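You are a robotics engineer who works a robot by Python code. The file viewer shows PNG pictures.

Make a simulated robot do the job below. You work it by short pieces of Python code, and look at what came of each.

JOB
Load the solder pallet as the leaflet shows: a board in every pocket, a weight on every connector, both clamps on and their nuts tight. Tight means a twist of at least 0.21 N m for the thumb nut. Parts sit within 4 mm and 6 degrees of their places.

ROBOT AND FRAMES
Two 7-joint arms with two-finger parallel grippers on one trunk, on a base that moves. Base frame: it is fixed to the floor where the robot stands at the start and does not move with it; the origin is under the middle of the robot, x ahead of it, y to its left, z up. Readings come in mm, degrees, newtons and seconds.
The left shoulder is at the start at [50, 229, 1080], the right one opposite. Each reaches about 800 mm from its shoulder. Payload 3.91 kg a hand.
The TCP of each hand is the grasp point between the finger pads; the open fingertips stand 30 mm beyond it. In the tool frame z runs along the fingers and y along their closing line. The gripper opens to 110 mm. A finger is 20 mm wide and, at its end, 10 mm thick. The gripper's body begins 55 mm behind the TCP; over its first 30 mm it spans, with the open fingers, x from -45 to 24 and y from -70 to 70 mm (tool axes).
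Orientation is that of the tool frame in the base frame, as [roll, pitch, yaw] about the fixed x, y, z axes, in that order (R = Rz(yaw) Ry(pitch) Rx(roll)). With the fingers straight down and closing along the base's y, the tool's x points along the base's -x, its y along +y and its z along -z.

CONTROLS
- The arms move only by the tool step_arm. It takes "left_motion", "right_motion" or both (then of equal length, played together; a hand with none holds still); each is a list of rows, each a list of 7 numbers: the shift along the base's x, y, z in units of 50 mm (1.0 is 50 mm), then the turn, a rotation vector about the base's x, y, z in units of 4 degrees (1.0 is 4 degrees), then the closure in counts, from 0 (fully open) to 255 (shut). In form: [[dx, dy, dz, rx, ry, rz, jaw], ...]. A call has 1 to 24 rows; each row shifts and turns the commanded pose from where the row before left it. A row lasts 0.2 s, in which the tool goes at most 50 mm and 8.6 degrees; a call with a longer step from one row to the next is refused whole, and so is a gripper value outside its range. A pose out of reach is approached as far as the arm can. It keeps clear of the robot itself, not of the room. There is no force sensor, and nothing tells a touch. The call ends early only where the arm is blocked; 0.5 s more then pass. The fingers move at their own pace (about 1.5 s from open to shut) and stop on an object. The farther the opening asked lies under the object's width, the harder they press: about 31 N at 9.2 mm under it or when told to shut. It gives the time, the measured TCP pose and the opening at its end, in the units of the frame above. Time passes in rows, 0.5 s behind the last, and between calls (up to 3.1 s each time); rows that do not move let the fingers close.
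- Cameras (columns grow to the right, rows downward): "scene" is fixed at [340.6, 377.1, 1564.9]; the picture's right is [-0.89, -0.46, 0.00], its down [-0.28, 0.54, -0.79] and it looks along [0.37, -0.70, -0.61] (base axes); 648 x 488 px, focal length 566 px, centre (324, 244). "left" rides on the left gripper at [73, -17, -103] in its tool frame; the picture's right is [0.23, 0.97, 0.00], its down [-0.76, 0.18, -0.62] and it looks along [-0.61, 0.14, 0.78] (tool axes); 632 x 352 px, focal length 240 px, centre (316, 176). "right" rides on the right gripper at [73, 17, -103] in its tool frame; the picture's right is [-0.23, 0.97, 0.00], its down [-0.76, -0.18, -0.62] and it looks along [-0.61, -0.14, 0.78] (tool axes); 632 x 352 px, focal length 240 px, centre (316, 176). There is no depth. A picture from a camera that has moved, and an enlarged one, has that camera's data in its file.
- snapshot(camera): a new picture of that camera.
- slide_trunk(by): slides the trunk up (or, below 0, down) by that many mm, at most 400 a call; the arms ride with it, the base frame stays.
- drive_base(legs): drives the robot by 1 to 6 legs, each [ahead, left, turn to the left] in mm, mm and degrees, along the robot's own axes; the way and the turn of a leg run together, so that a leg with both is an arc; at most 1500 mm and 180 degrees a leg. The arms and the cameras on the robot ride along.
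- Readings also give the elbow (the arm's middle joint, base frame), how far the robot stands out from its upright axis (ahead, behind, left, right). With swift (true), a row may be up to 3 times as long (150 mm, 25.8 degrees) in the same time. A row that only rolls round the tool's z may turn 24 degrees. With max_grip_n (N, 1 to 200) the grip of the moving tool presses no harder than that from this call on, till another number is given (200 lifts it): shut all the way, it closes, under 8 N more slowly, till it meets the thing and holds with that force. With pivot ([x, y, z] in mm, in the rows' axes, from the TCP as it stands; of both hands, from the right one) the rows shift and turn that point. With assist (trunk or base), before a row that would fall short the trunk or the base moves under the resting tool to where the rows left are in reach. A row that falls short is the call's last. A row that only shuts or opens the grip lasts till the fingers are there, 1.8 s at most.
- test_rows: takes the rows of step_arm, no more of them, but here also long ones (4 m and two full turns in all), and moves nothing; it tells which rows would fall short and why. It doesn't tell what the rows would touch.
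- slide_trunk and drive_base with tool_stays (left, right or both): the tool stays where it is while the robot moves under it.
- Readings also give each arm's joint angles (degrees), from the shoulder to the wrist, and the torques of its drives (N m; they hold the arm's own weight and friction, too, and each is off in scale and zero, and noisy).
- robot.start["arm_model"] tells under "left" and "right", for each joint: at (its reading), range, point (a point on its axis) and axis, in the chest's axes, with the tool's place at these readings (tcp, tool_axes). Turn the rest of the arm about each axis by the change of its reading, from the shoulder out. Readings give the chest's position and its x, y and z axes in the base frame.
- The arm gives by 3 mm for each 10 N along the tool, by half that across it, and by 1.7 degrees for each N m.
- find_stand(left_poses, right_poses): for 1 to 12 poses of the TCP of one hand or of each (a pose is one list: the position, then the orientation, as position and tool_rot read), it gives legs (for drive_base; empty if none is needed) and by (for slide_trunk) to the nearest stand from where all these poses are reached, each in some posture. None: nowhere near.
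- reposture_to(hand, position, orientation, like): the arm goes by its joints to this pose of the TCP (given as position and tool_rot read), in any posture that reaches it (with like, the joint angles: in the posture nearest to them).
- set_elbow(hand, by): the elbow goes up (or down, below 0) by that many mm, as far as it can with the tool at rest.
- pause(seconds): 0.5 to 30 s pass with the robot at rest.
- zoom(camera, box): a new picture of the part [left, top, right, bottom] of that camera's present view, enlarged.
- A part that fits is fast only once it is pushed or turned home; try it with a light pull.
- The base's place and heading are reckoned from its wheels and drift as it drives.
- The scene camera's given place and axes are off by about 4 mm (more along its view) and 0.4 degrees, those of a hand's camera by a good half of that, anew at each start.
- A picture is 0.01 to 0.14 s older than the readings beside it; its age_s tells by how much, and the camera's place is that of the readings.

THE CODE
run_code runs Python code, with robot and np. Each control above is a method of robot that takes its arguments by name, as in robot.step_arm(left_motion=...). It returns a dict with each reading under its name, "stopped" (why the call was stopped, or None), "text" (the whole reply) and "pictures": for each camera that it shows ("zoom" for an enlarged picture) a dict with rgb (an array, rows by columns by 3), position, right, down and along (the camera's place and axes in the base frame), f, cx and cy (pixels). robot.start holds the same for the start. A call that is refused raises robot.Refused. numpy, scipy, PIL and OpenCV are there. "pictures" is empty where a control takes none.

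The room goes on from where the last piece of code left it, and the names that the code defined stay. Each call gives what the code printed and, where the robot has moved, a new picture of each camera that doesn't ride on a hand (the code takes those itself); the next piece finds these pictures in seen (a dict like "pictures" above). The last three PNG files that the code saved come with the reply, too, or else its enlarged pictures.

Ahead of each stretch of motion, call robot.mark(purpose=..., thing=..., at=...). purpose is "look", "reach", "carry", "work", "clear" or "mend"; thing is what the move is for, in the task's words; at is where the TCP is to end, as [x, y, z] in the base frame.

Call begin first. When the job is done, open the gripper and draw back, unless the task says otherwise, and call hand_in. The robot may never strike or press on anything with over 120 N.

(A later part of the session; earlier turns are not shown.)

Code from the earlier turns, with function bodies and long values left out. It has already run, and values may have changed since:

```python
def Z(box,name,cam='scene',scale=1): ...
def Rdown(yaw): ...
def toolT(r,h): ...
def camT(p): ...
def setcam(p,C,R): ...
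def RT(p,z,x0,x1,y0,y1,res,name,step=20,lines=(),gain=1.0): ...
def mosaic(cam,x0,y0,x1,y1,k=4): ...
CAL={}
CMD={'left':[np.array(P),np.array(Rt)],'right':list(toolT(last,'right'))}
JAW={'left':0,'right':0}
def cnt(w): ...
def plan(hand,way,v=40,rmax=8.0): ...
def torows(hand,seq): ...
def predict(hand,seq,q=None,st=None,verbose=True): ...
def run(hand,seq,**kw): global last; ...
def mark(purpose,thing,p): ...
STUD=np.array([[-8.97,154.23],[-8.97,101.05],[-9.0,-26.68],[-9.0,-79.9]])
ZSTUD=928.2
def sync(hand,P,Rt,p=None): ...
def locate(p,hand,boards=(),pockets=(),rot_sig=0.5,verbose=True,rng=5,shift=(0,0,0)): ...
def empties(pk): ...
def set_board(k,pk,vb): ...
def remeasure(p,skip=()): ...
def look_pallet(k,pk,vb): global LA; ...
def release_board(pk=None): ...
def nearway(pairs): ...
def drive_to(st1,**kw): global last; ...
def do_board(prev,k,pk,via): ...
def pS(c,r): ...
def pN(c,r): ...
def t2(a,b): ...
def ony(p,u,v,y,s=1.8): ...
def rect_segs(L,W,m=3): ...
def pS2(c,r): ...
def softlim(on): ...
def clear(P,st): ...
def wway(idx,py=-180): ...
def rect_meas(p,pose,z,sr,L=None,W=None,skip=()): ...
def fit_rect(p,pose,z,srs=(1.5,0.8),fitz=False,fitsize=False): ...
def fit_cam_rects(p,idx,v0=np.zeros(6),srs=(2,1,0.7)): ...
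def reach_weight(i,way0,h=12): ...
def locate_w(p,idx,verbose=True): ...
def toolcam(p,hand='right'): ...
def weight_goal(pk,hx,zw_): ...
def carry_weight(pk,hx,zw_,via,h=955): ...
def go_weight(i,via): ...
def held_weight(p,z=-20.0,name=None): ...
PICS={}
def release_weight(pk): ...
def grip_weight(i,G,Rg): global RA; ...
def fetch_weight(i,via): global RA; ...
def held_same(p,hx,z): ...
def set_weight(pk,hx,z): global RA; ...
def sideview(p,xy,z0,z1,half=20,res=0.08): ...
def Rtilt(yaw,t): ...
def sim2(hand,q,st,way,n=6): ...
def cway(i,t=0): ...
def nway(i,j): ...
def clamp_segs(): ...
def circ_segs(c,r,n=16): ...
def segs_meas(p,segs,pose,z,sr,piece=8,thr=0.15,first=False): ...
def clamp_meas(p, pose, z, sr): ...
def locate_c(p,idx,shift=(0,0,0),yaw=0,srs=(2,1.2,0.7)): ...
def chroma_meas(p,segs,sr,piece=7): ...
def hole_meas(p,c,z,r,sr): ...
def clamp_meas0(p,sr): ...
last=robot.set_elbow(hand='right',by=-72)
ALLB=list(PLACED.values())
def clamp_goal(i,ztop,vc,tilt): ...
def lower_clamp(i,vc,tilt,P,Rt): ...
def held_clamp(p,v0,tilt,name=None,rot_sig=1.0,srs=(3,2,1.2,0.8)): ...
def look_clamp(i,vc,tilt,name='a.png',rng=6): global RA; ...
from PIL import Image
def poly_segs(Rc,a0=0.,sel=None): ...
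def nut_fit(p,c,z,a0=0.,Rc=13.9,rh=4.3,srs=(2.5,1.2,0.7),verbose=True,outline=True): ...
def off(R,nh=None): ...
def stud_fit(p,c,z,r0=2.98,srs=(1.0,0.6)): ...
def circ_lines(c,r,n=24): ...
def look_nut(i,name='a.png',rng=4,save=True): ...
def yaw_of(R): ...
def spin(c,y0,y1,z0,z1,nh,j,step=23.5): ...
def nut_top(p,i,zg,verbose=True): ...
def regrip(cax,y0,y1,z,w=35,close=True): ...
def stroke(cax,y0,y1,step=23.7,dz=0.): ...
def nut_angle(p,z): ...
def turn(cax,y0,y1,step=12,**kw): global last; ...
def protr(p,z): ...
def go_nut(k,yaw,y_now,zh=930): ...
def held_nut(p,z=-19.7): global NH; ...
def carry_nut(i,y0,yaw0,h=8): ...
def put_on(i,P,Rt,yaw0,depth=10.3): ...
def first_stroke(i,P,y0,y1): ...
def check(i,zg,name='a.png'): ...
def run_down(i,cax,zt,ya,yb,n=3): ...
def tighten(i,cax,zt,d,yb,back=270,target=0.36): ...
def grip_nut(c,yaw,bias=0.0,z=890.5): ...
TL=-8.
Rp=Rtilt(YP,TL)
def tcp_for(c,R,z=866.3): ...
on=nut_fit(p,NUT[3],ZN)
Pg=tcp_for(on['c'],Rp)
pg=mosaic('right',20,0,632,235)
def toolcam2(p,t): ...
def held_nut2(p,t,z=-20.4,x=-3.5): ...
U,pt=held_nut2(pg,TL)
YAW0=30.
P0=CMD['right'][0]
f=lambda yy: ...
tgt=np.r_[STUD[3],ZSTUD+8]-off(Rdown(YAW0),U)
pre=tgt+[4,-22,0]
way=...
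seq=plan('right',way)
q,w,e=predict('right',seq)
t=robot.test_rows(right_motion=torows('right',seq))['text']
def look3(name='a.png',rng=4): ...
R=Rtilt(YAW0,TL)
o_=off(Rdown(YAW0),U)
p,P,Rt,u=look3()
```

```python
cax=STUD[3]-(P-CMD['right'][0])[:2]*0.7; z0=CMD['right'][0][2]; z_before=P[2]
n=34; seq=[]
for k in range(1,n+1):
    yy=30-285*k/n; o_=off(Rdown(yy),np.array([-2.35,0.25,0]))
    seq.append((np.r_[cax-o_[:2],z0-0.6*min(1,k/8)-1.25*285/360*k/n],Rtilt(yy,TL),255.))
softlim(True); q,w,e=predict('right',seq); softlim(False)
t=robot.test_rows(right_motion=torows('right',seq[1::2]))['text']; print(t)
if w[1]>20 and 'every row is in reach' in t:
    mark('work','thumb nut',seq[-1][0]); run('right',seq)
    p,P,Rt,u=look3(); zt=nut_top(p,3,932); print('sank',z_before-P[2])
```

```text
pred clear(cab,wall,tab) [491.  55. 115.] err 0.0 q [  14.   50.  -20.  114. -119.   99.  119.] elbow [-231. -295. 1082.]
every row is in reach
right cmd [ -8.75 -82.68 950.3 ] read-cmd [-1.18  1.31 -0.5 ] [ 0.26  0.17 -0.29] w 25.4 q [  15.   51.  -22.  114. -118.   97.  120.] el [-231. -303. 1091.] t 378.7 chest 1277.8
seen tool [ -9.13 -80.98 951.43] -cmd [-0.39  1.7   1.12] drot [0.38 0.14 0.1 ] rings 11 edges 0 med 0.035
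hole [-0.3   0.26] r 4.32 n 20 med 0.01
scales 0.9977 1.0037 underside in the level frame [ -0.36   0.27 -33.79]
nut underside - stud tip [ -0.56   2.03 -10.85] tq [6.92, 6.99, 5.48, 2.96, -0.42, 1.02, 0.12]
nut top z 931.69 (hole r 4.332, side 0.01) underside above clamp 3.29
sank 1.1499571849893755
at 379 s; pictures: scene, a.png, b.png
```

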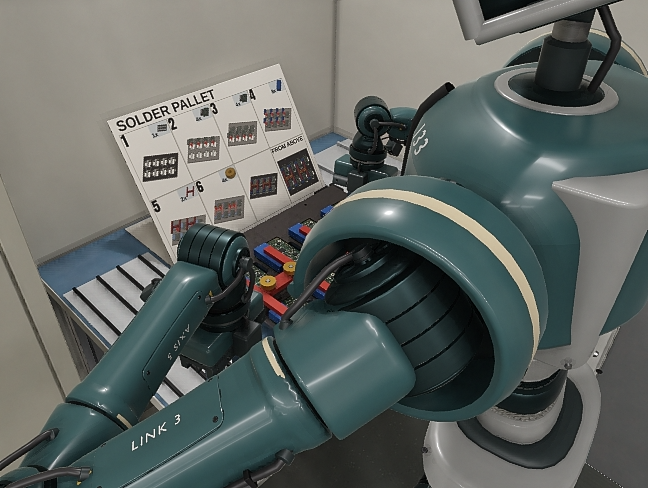

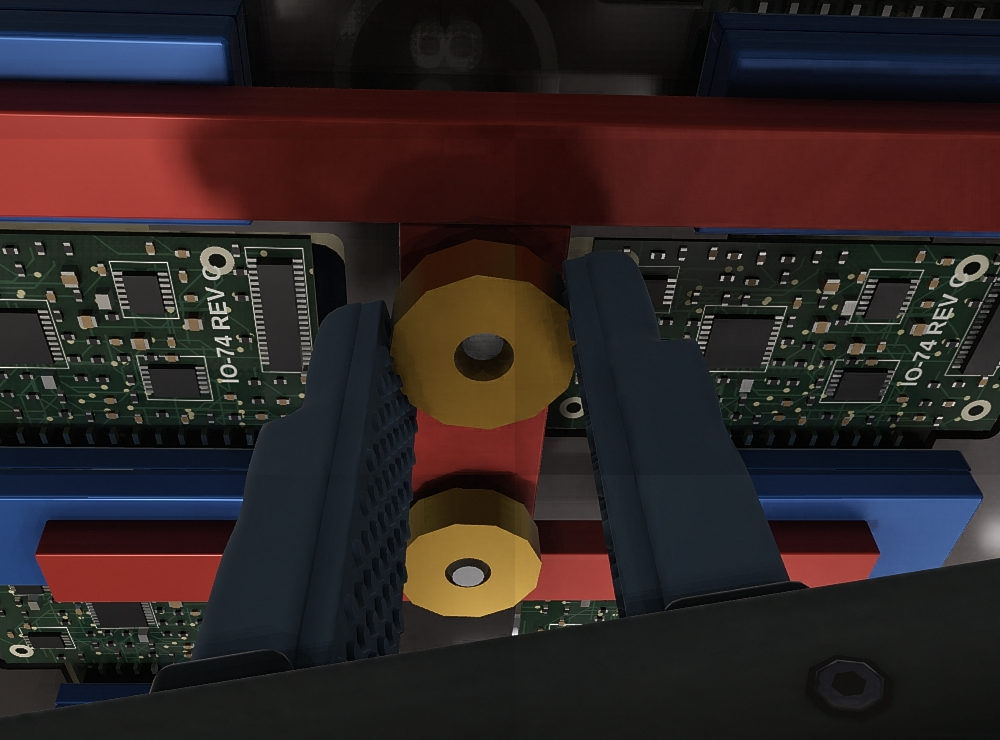

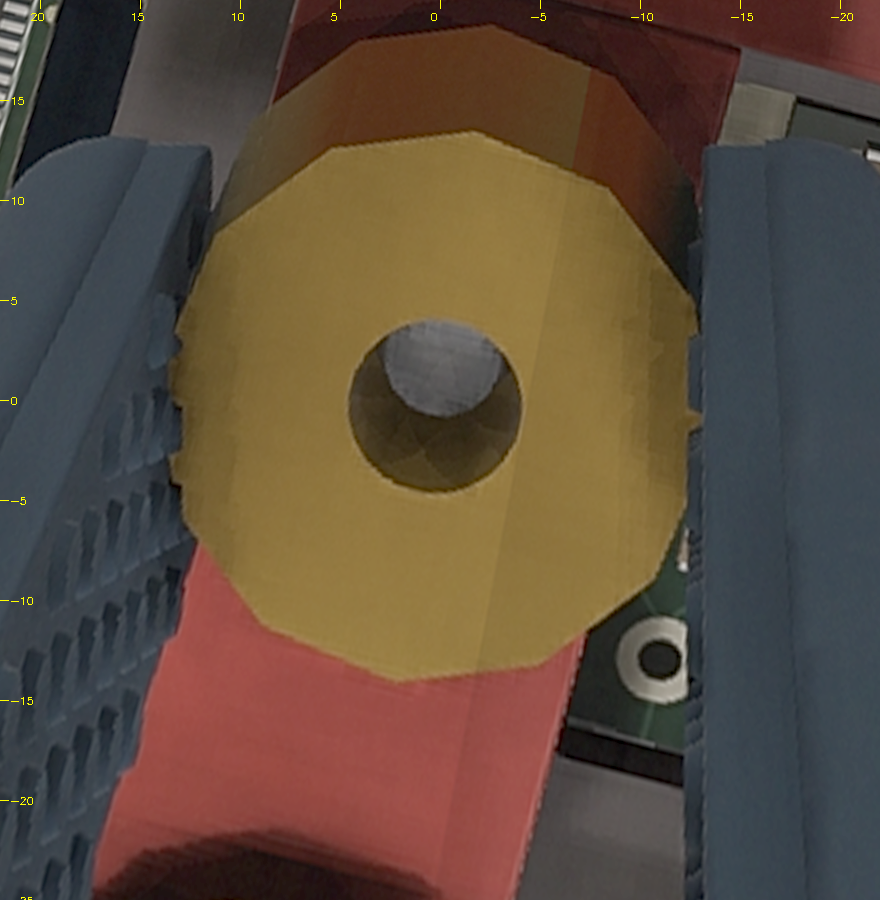

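```python
P0,R0_=CMD['right']; j=cnt(35); zc=zt+19.8
cax=STUD[3]-np.array([0.0,-0.1])
def at(yy,t): 
    R=Rtilt(yy,t); return (np.r_[cax,zc-25]-off(R,np.array([0,0.25,-25.])),R,j)
seq=[(P0,R0_,j),at(-248,-4),at(-241,0)]+spin(cax,-241,15,zc,zc,np.array([0,0.25]),j,step=23.7); seq.append((seq[-1][0],seq[-1][1],255.))
print(robot.test_rows(right_motion=torows('right',seq+spin(cax,15,-285,zc,zc,np.array([0,0.25]),j,step=40)))['text'])
run('right',seq)
stroke(cax,15,-285)
p,P,zt=check(3,zt-1.05)
```

```text
every row is in reach
right cmd [ -9.06 -80.14 951.49] read-cmd [-2.04 -1.48 -0.69] [ 0.1   0.03 -0.  ] w 25.4 q [  43.   64.  -62.  116. -114.   85. -136.] el [-181. -325. 1175.] t 382.9 chest 1277.8
right cmd [ -9.24 -80.31 950.45] read-cmd [-0.16 -0.7   0.66] [-0.1   0.03 -0.5 ] w 25.3 q [  17.   49.  -26.  116. -127.  103.  154.] el [-217. -291. 1081.] t 386.1 chest 1278.2
   torques [6.6, 4.31, 4.08, 3.39, 0.4, 0.92, 0.15]
seen tool [ -9.27 -80.65 951.4 ] -cmd [-0.02 -0.34  0.95] drot [-0.05 -0.06 -0.28] rings 10 edges 0 med 0.027
nut top z 930.71 (hole r 4.334, side -0.06) underside above clamp 2.31
nut at [-0.23  0.25] angle 21.5 R 13.98 err 0.075
at 386 s; pictures: scene, a.png
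```

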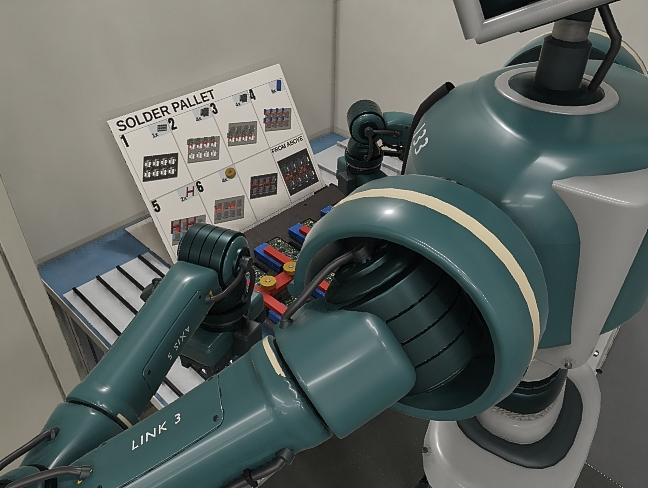

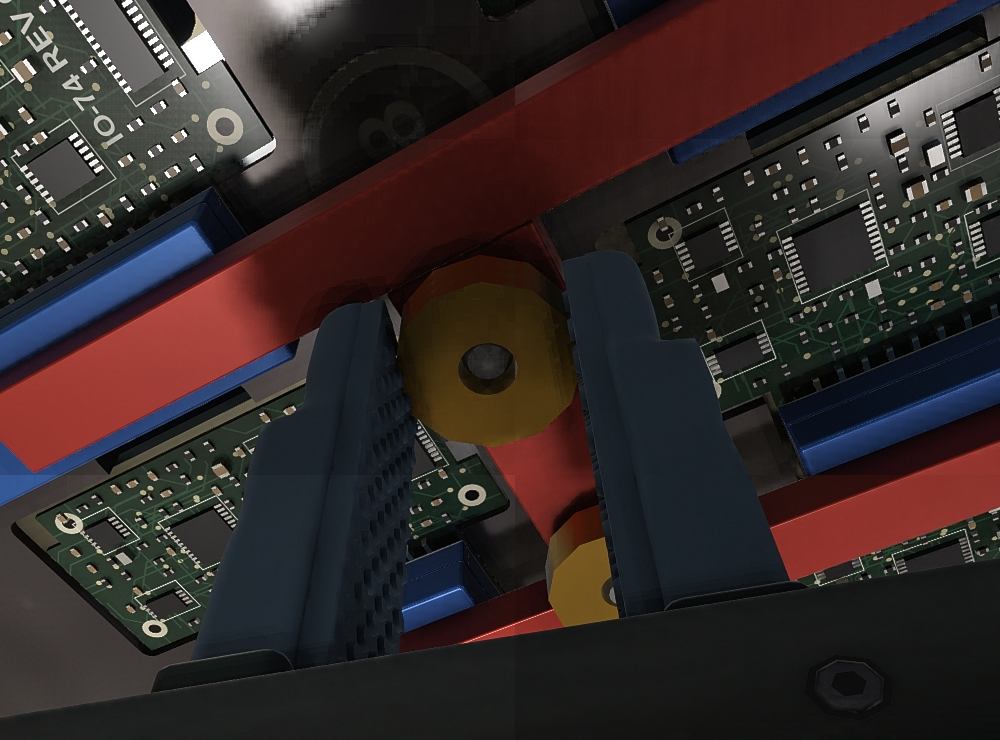

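```python
for k in range(2):
    regrip(cax,-285,30,zt+19.7); stroke(cax,30,-285)
    p,P,zt=check(3,zt-1.1)
    if last['right_joint torques'][6]>0.27: break
d=protr(p,zt-P[2])
```

```text
right cmd [ -9.12 -80.16 950.41] read-cmd [-1.59 -0.29 -0.51] [0.22 0.01 0.1 ] w 25.4 q [  45.   65.  -64.  116. -113.   84. -151.] el [-179. -329. 1181.] t 390.5 chest 1278.2
right cmd [ -9.24 -80.31 949.32] read-cmd [-2.48 -0.96 -0.21] [-0.  -0.  -0.3] w 25.3 q [  18.   50.  -27.  116. -127.  103.  154.] el [-217. -289. 1082.] t 393.8 chest 1275.9
   torques [6.32, 4.15, 4.39, 3.94, 0.36, 0.71, 0.1]
seen tool [ -9.36 -81.05 950.03] -cmd [-0.12 -0.74  0.71] drot [-0.06 -0.07 -0.13] rings 10 edges 0 med 0.028
nut top z 929.65 (hole r 4.319, side -0.08) underside above clamp 1.25
nut at [-0.65  0.25] angle 6.8 R 13.98 err 0.078
right cmd [ -9.12 -80.16 949.35] read-cmd [-1.61 -1.65 -0.44] [ 0.14 -0.04  0.3 ] w 25.4 q [  46.   65.  -65.  116. -113.   84. -151.] el [-177. -327. 1178.] t 398.2 chest 1275.9
right cmd [ -9.24 -80.31 948.26] read-cmd [-0.99 -1.77 -0.55] [ 0.1  -0.03 -0.1 ] w 25.3 q [  17.   50.  -27.  116. -127.  102.  154.] el [-218. -292. 1086.] t 401.4 chest 1278.2
   torques [7.2, 4.39, 3.55, 3.08, 0.53, 0.63, 0.14]
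seen tool [ -9.42 -81.19 948.96] -cmd [-0.18 -0.88  0.71] drot [ 0.09 -0.13 -0.01] rings 10 edges 0 med 0.029
nut top z 928.60 (hole r 4.318, side -0.06) underside above clamp 0.20
nut at [-0.74  0.25] angle 22.0 R 13.96 err 0.069
stud [-0.71  0.25] r 2.97 n 20 med 0.01
stud tip above nut top -0.06
at 401 s; pictures: scene, a.png
```

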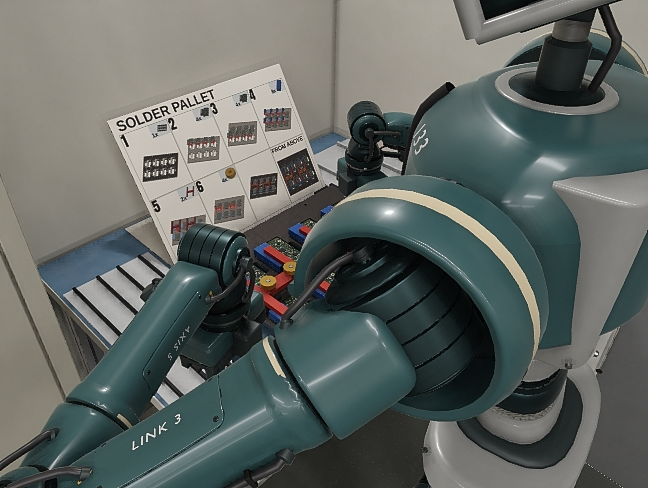

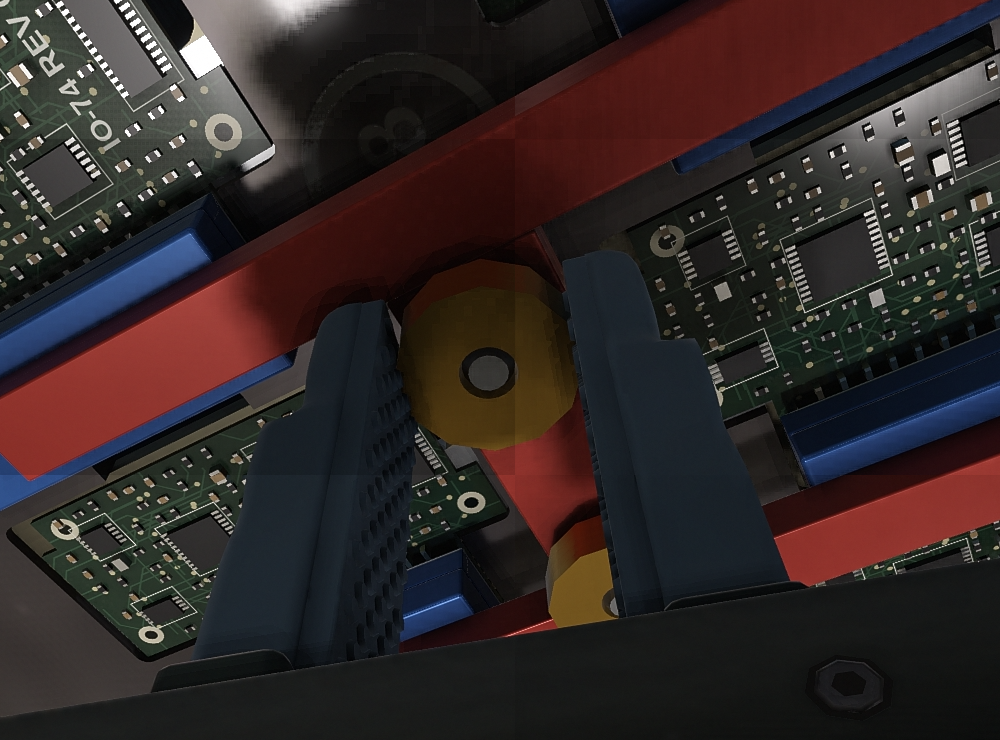

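```python
y,p,P,zt,d=tighten(3,cax+[0.05,0.3],zt-0.3,d+0.08,-285,back=315,target=0.38)
```

```text
right cmd [ -9.07 -79.86 948.6 ] read-cmd [-2.94 -0.77 -0.79] [ 0.31  0.06 -0.1 ] w 25.4 q [  46.   65.  -65.  116. -113.   83. -151.] el [-180. -330. 1181.] t 406.0 chest 1278.1
yaw -188.94340376723335 tq [7.89, 5.84, 4.77, 2.77, 0.17, 1.25, 0.18] w 25.0 drot [-0.37 -0.45 -0.16] J7 63.7 stop None
yaw -218.94340376723335 tq [6.9, 6.41, 4.87, 2.26, 0.21, 0.9, 0.5] w 25.1 drot [-0.17 -0.37  0.54] J7 91.7 stop None
seen tool [ -9.17 -80.84 947.35] -cmd [-0.06 -0.57 -0.38] drot [-0.06 -0.24  0.99] rings 11 edges 0 med 0.038
nut top z 927.70 (hole r 4.275, side 0.05) underside above clamp -0.70
nut at [-0.18  0.31] angle 8.5 R 14.05 err 0.044
stud [-0.62  0.39] r 3.03 n 20 med 0.00
stud tip above nut top 0.77
torque 0.39 turned 248.94340376723335
at 410 s; pictures: scene, a.png
```

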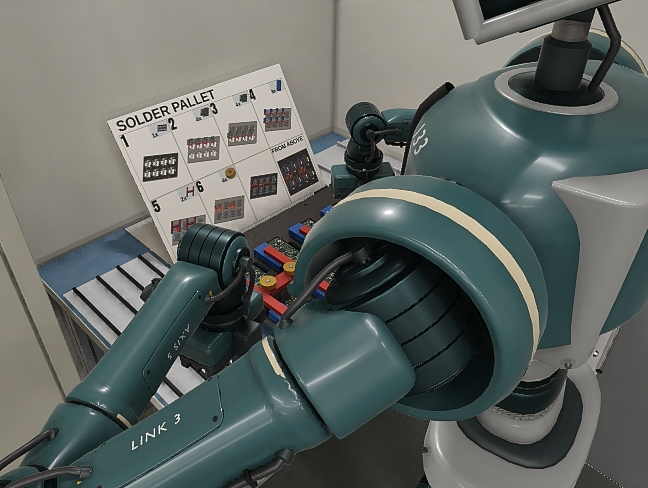

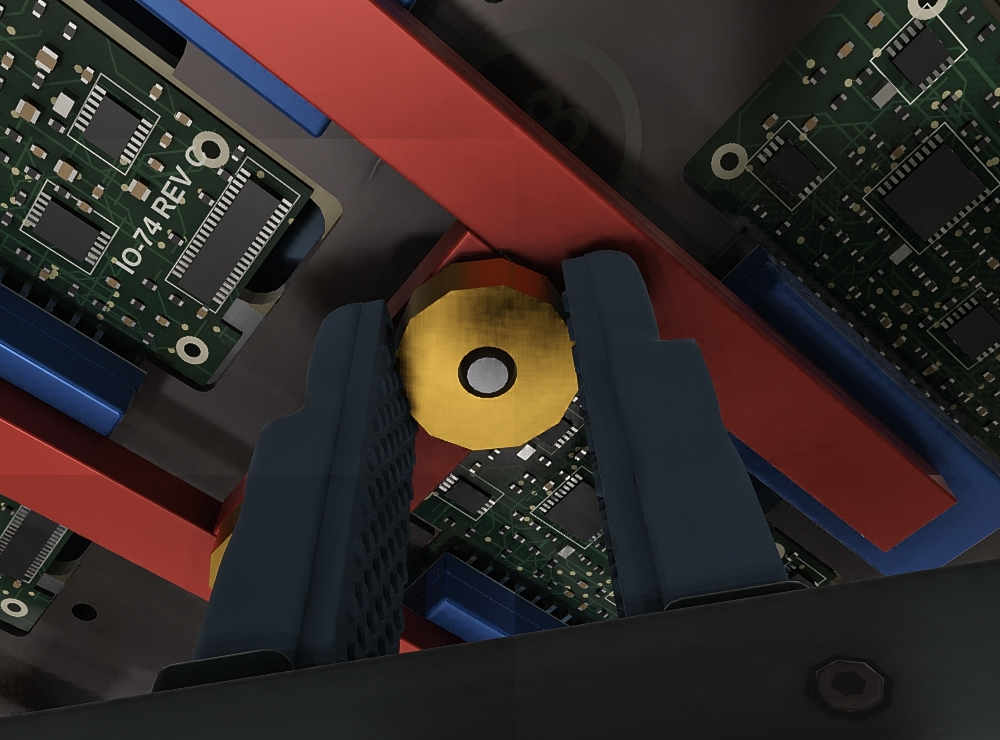

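```python
r=robot.pause(seconds=0.5); print(r['right_joint torques'])
if r['right_joint torques'][6]>0.41:
    P0,R0_=CMD['right']; JAW['right']=cnt(38)
    seq=plan('right',[dict(p=np.r_[P0[:2],982],v=18),dict(p=[0,-95,1085],R=Rdown(-205),w=90,v=35)])
    softlim(True); q,w,e=predict('right',seq); softlim(False)
    t=robot.test_rows(right_motion=torows('right',seq))['text']; print(t)
    if w[1]>20 and 'every row is in reach' in t:
        mark('clear','thumb nut',seq[-1][0]); run('right',[(P0,R0_,cnt(38))]+seq)
        p=mosaic('right',0,0,632,260); PICS['final']=p
        Image.fromarray(p['rgb'][:1040,200:2400]).resize((1760,832)).save('a.png')
        p,P,Rt=locate(p,'right',boards=ALLB,rng=6)
        RT(p,905,-170,170,-210,230,0.3,'b.png',step=20)
```

```text
[7.63, 5.95, 5.22, 2.59, 0.35, 1.05, 0.39]
at 410 s; pictures: scene
```

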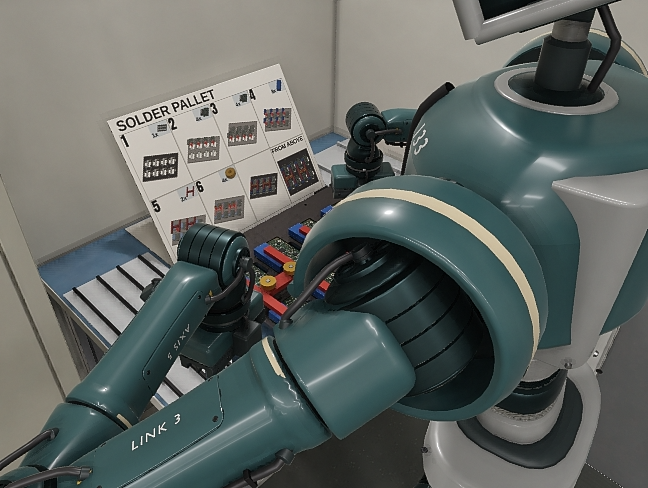

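```python
turn(cax+[0.05,0.3],y,y-8,step=8); y-=8
r=robot.pause(seconds=0.5); print(r['right_joint torques'])
p,P,zt=check(3,zt); d=protr(p,zt-P[2])
```

```text
yaw -226.94340376723335 tq [7.2, 5.92, 5.08, 2.13, 0.03, 1.16, 0.61] w 25.3 drot [-0.21 -0.07  0.94] J7 98.9 stop None
[7.94, 6.24, 4.71, 1.92, 0.21, 1.47, 0.49]
seen tool [ -9.31 -80.57 947.37] -cmd [-0.18 -0.32 -0.34] drot [-0.18 -0.17  0.92] rings 13 edges 0 med 0.037
nut top z 927.70 (hole r 4.280, side 0.02) underside above clamp -0.70
nut at [0.06 0.27] angle 10.0 R 14.04 err 0.044
stud [-0.39  0.32] r 3.03 n 20 med 0.01
stud tip above nut top 0.77
at 411 s; pictures: scene, a.png
```

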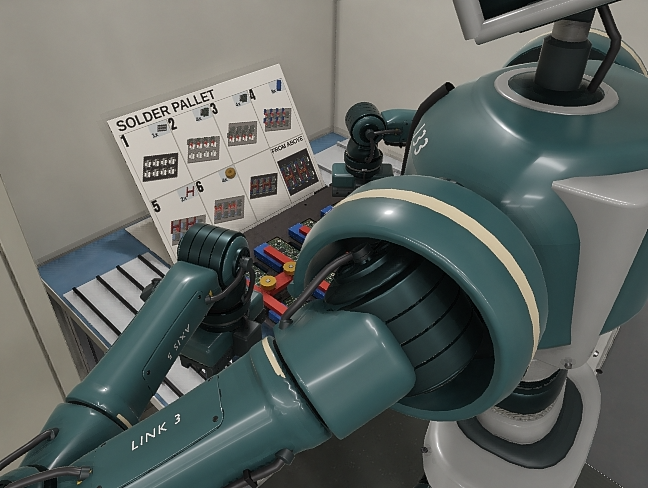

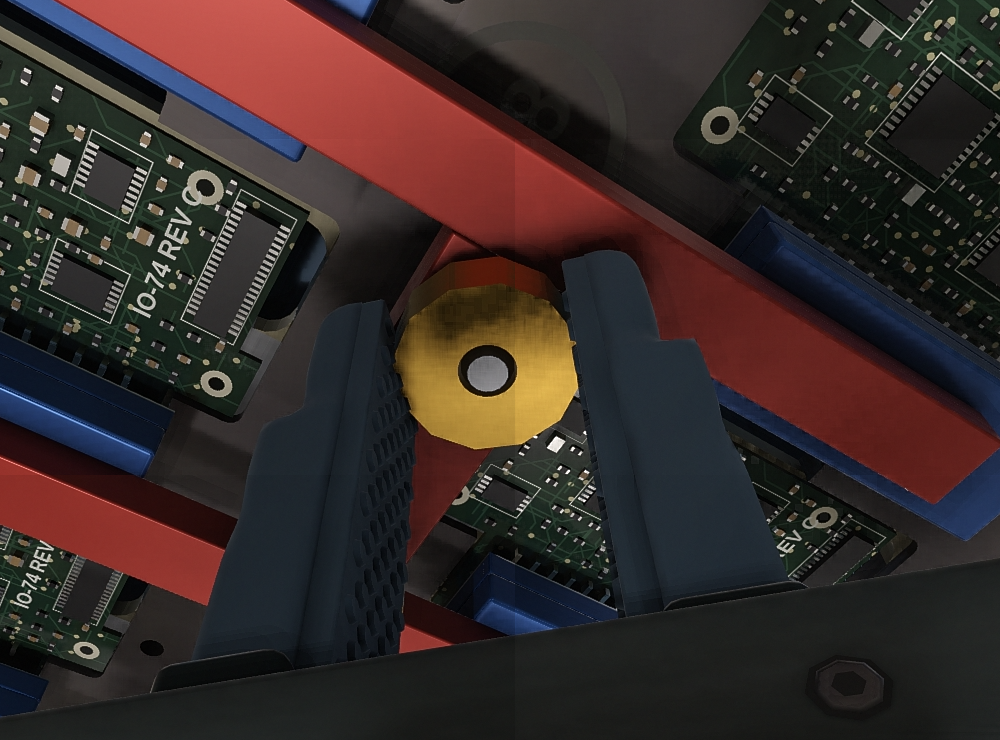

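```python
P0,R0_=CMD['right']; JAW['right']=cnt(38)
seq=plan('right',[dict(p=np.r_[P0[:2],982],v=18),dict(p=[0,-95,1085],R=Rdown(-205),w=90,v=35)])
softlim(True); q,w,e=predict('right',seq); softlim(False)
t=robot.test_rows(right_motion=torows('right',seq))['text']; print(t)
if w[1]>20 and 'every row is in reach' in t:
    mark('clear','thumb nut',seq[-1][0]); run('right',[(P0,R0_,cnt(38))]+seq)
    p=mosaic('right',0,0,632,260); PICS['final']=p
    Image.fromarray(p['rgb'][:1040,200:2400]).resize((1760,832)).save('a.png')
    p,P,Rt=locate(p,'right',boards=ALLB,rng=6)
    RT(p,905,-170,170,-210,230,0.3,'b.png',step=20)
```

```text
pred clear(cab,wall,tab) [519.  62. 141.] err 0.0 q [ 54.  67. -49. 120. -98. 103.  83.] elbow [-174. -332. 1210.]
every row is in reach
right cmd [   0.  -95. 1085.] read-cmd [-2.41 -2.1   0.6 ] [-0.31  0.04  0.1 ] w 89.6 q [ 50.  65. -44. 121. -99. 106.  83.] el [-173. -328. 1200.] t 413.1 chest 1277.3
seen tool [  -1.36  -96.74 1084.98] -cmd [-1.36 -1.74 -0.02] drot [-0.26 -0.01  0.23] rings 20 edges 0 med 0.044
at 413 s; pictures: scene, a.png, b.png
```

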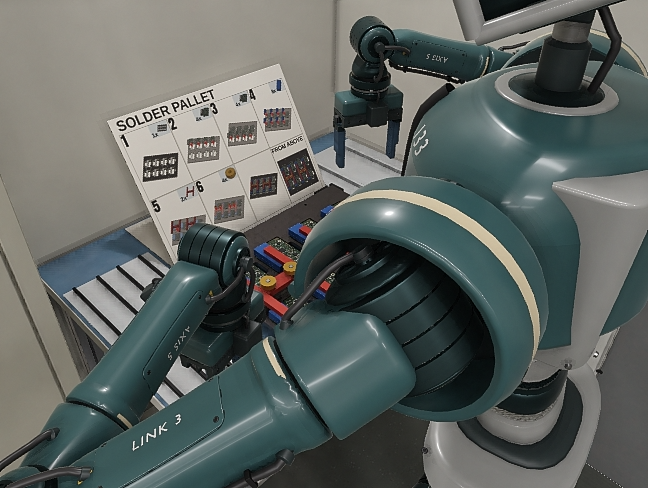

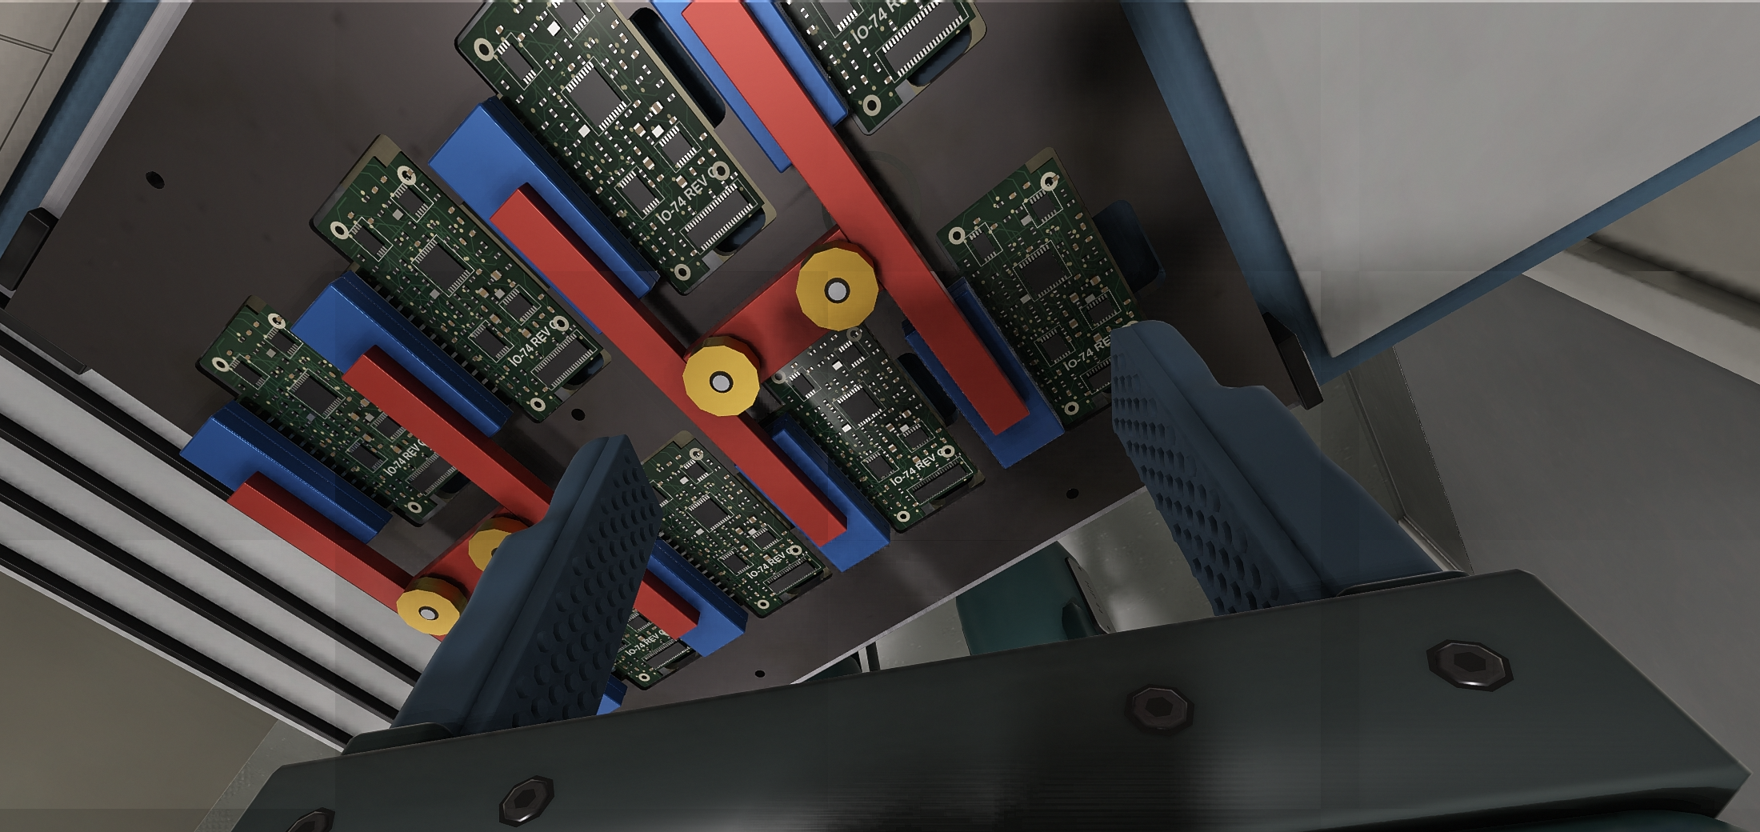

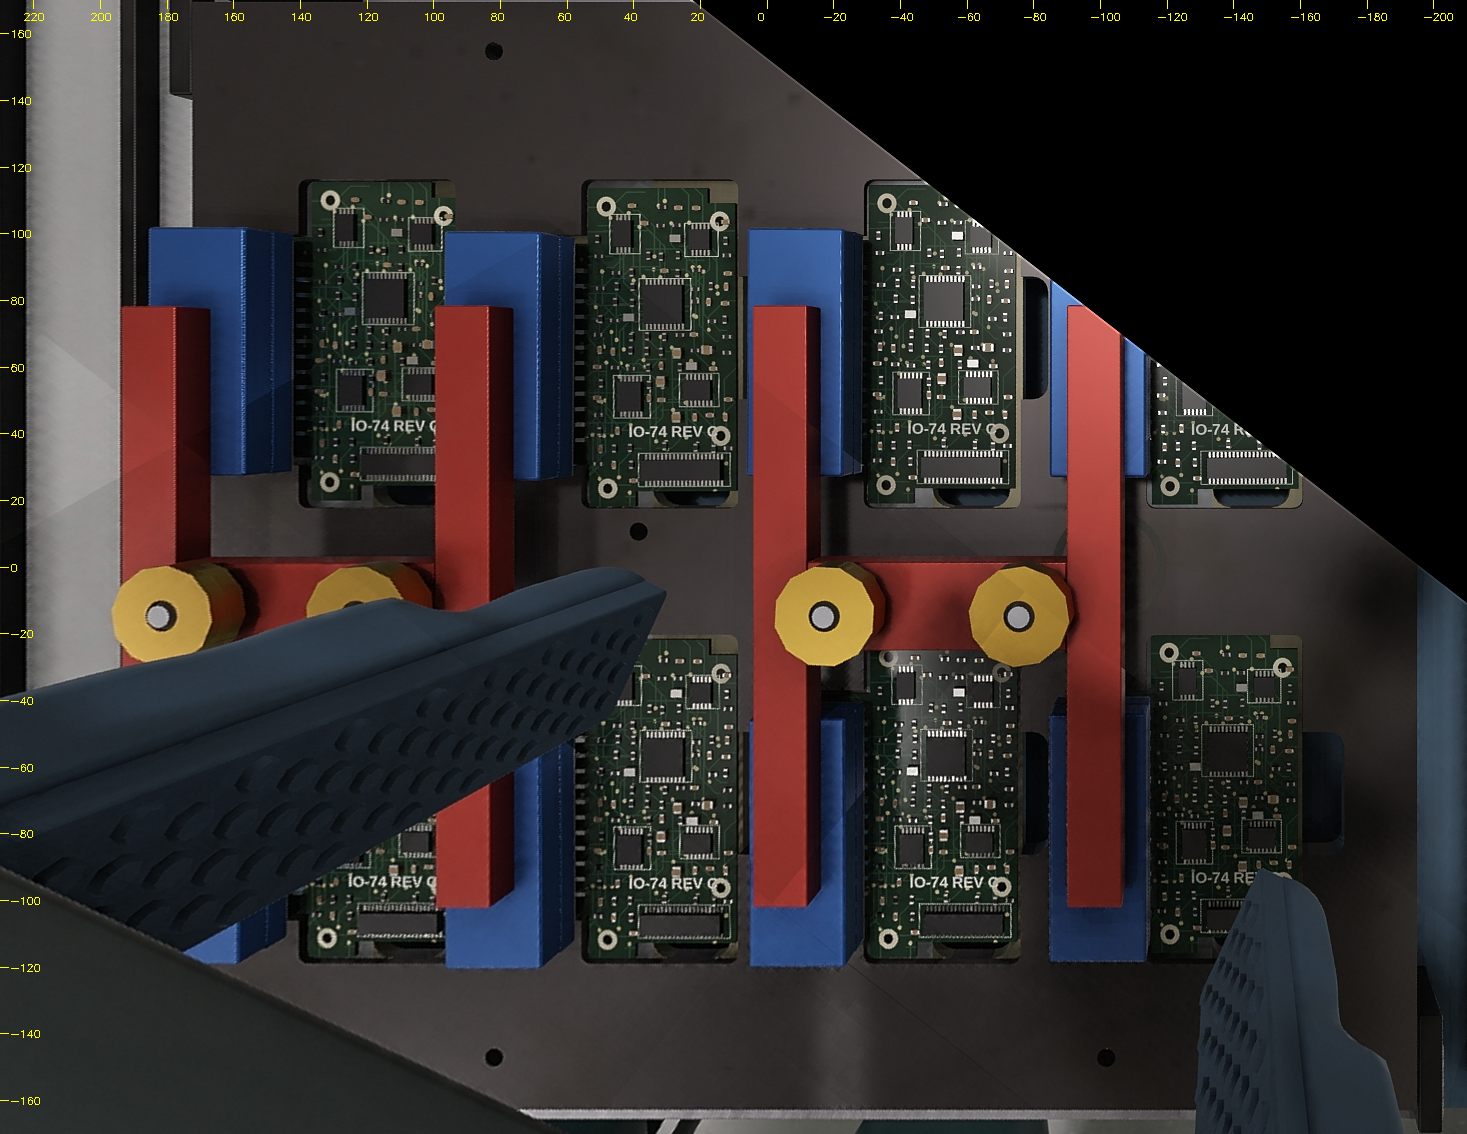

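```python
Z([265,125,335,205],'a.png',scale=2)
for i in (0,2,3):
    o=nut_fit(p,STUD[i],927.8,outline=False,verbose=False); best=None
    for a0 in range(0,30,5):
        try:
            import io,contextlib
            f_=io.StringIO()
            with contextlib.redirect_stdout(f_): o2=nut_fit(p,STUD[i],927.8,a0=a0,Rc=14.0)
            med=float(f_.getvalue().split()[-1])
            if best is None or med<best[0]: best=(med,o2['a']%30)
        except Exception as e: pass
    print(i,o['c']-STUD[i],best)
print('expected angles', (-196+1.12+180+8.5)%30, (-251.7+0.68+180+23.0)%30, (-226.94+0.92+180+10.0)%30)
print(last['left_gripper_width'],last['right_gripper_width'],toolT(last,'left')[0])
```

```text
0 [0.1  0.47] (0.02, np.float64(26.072428138595328))
2 [ 0.05 -0.06] (0.02, np.float64(11.463388910310618))
3 [-0.02 -0.1 ] (0.01, np.float64(23.782677044307217))
expected angles 23.620000000000005 11.980000000000018 23.97999999999999
35.0 89.6 [-170.1   359.49  996.9 ]
at 413 s; pictures: a.png
```

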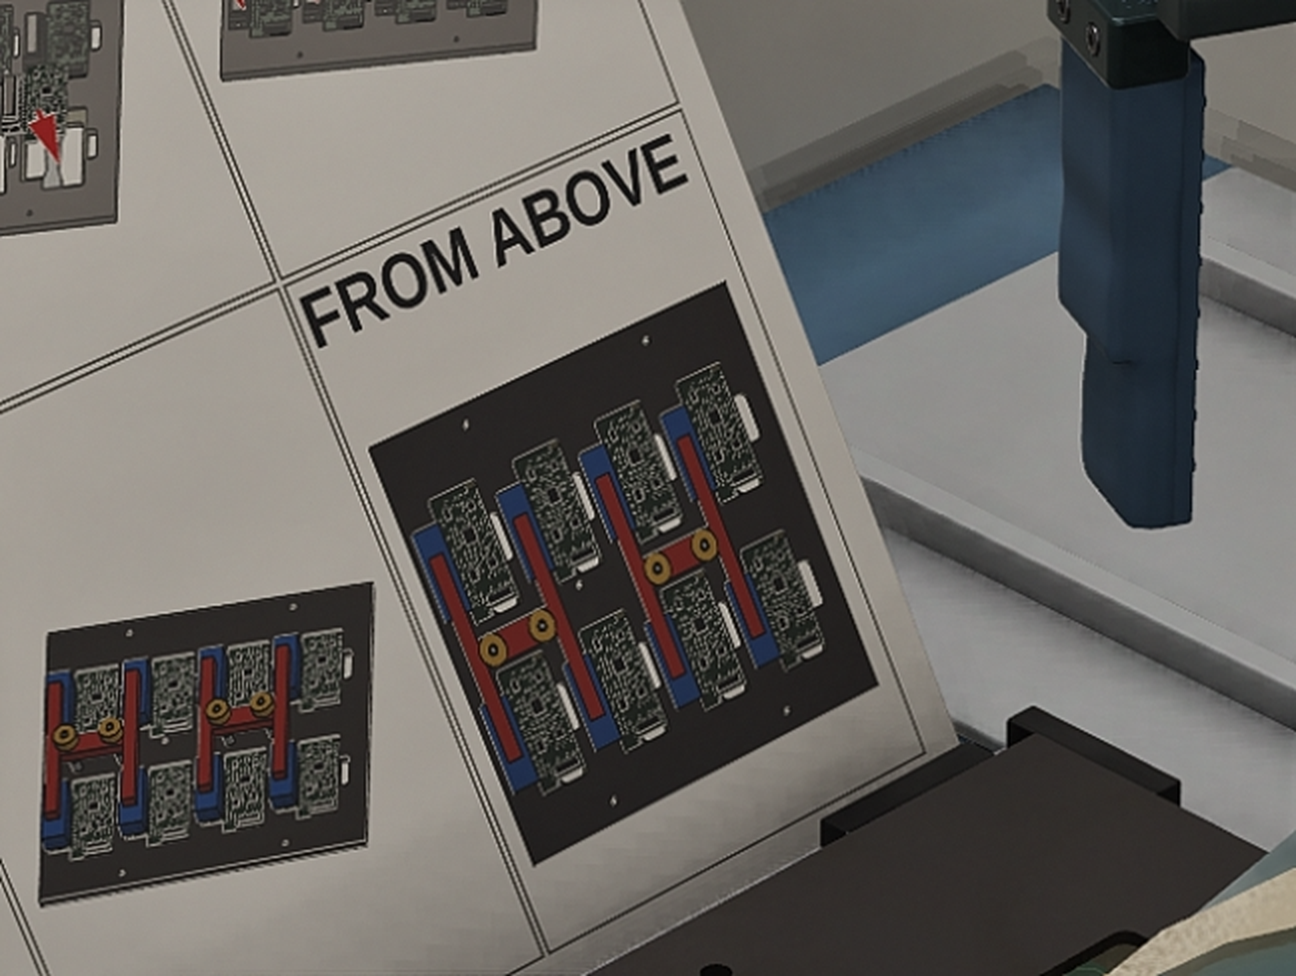

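Request:
hand_in()

```text
Handed in.
```

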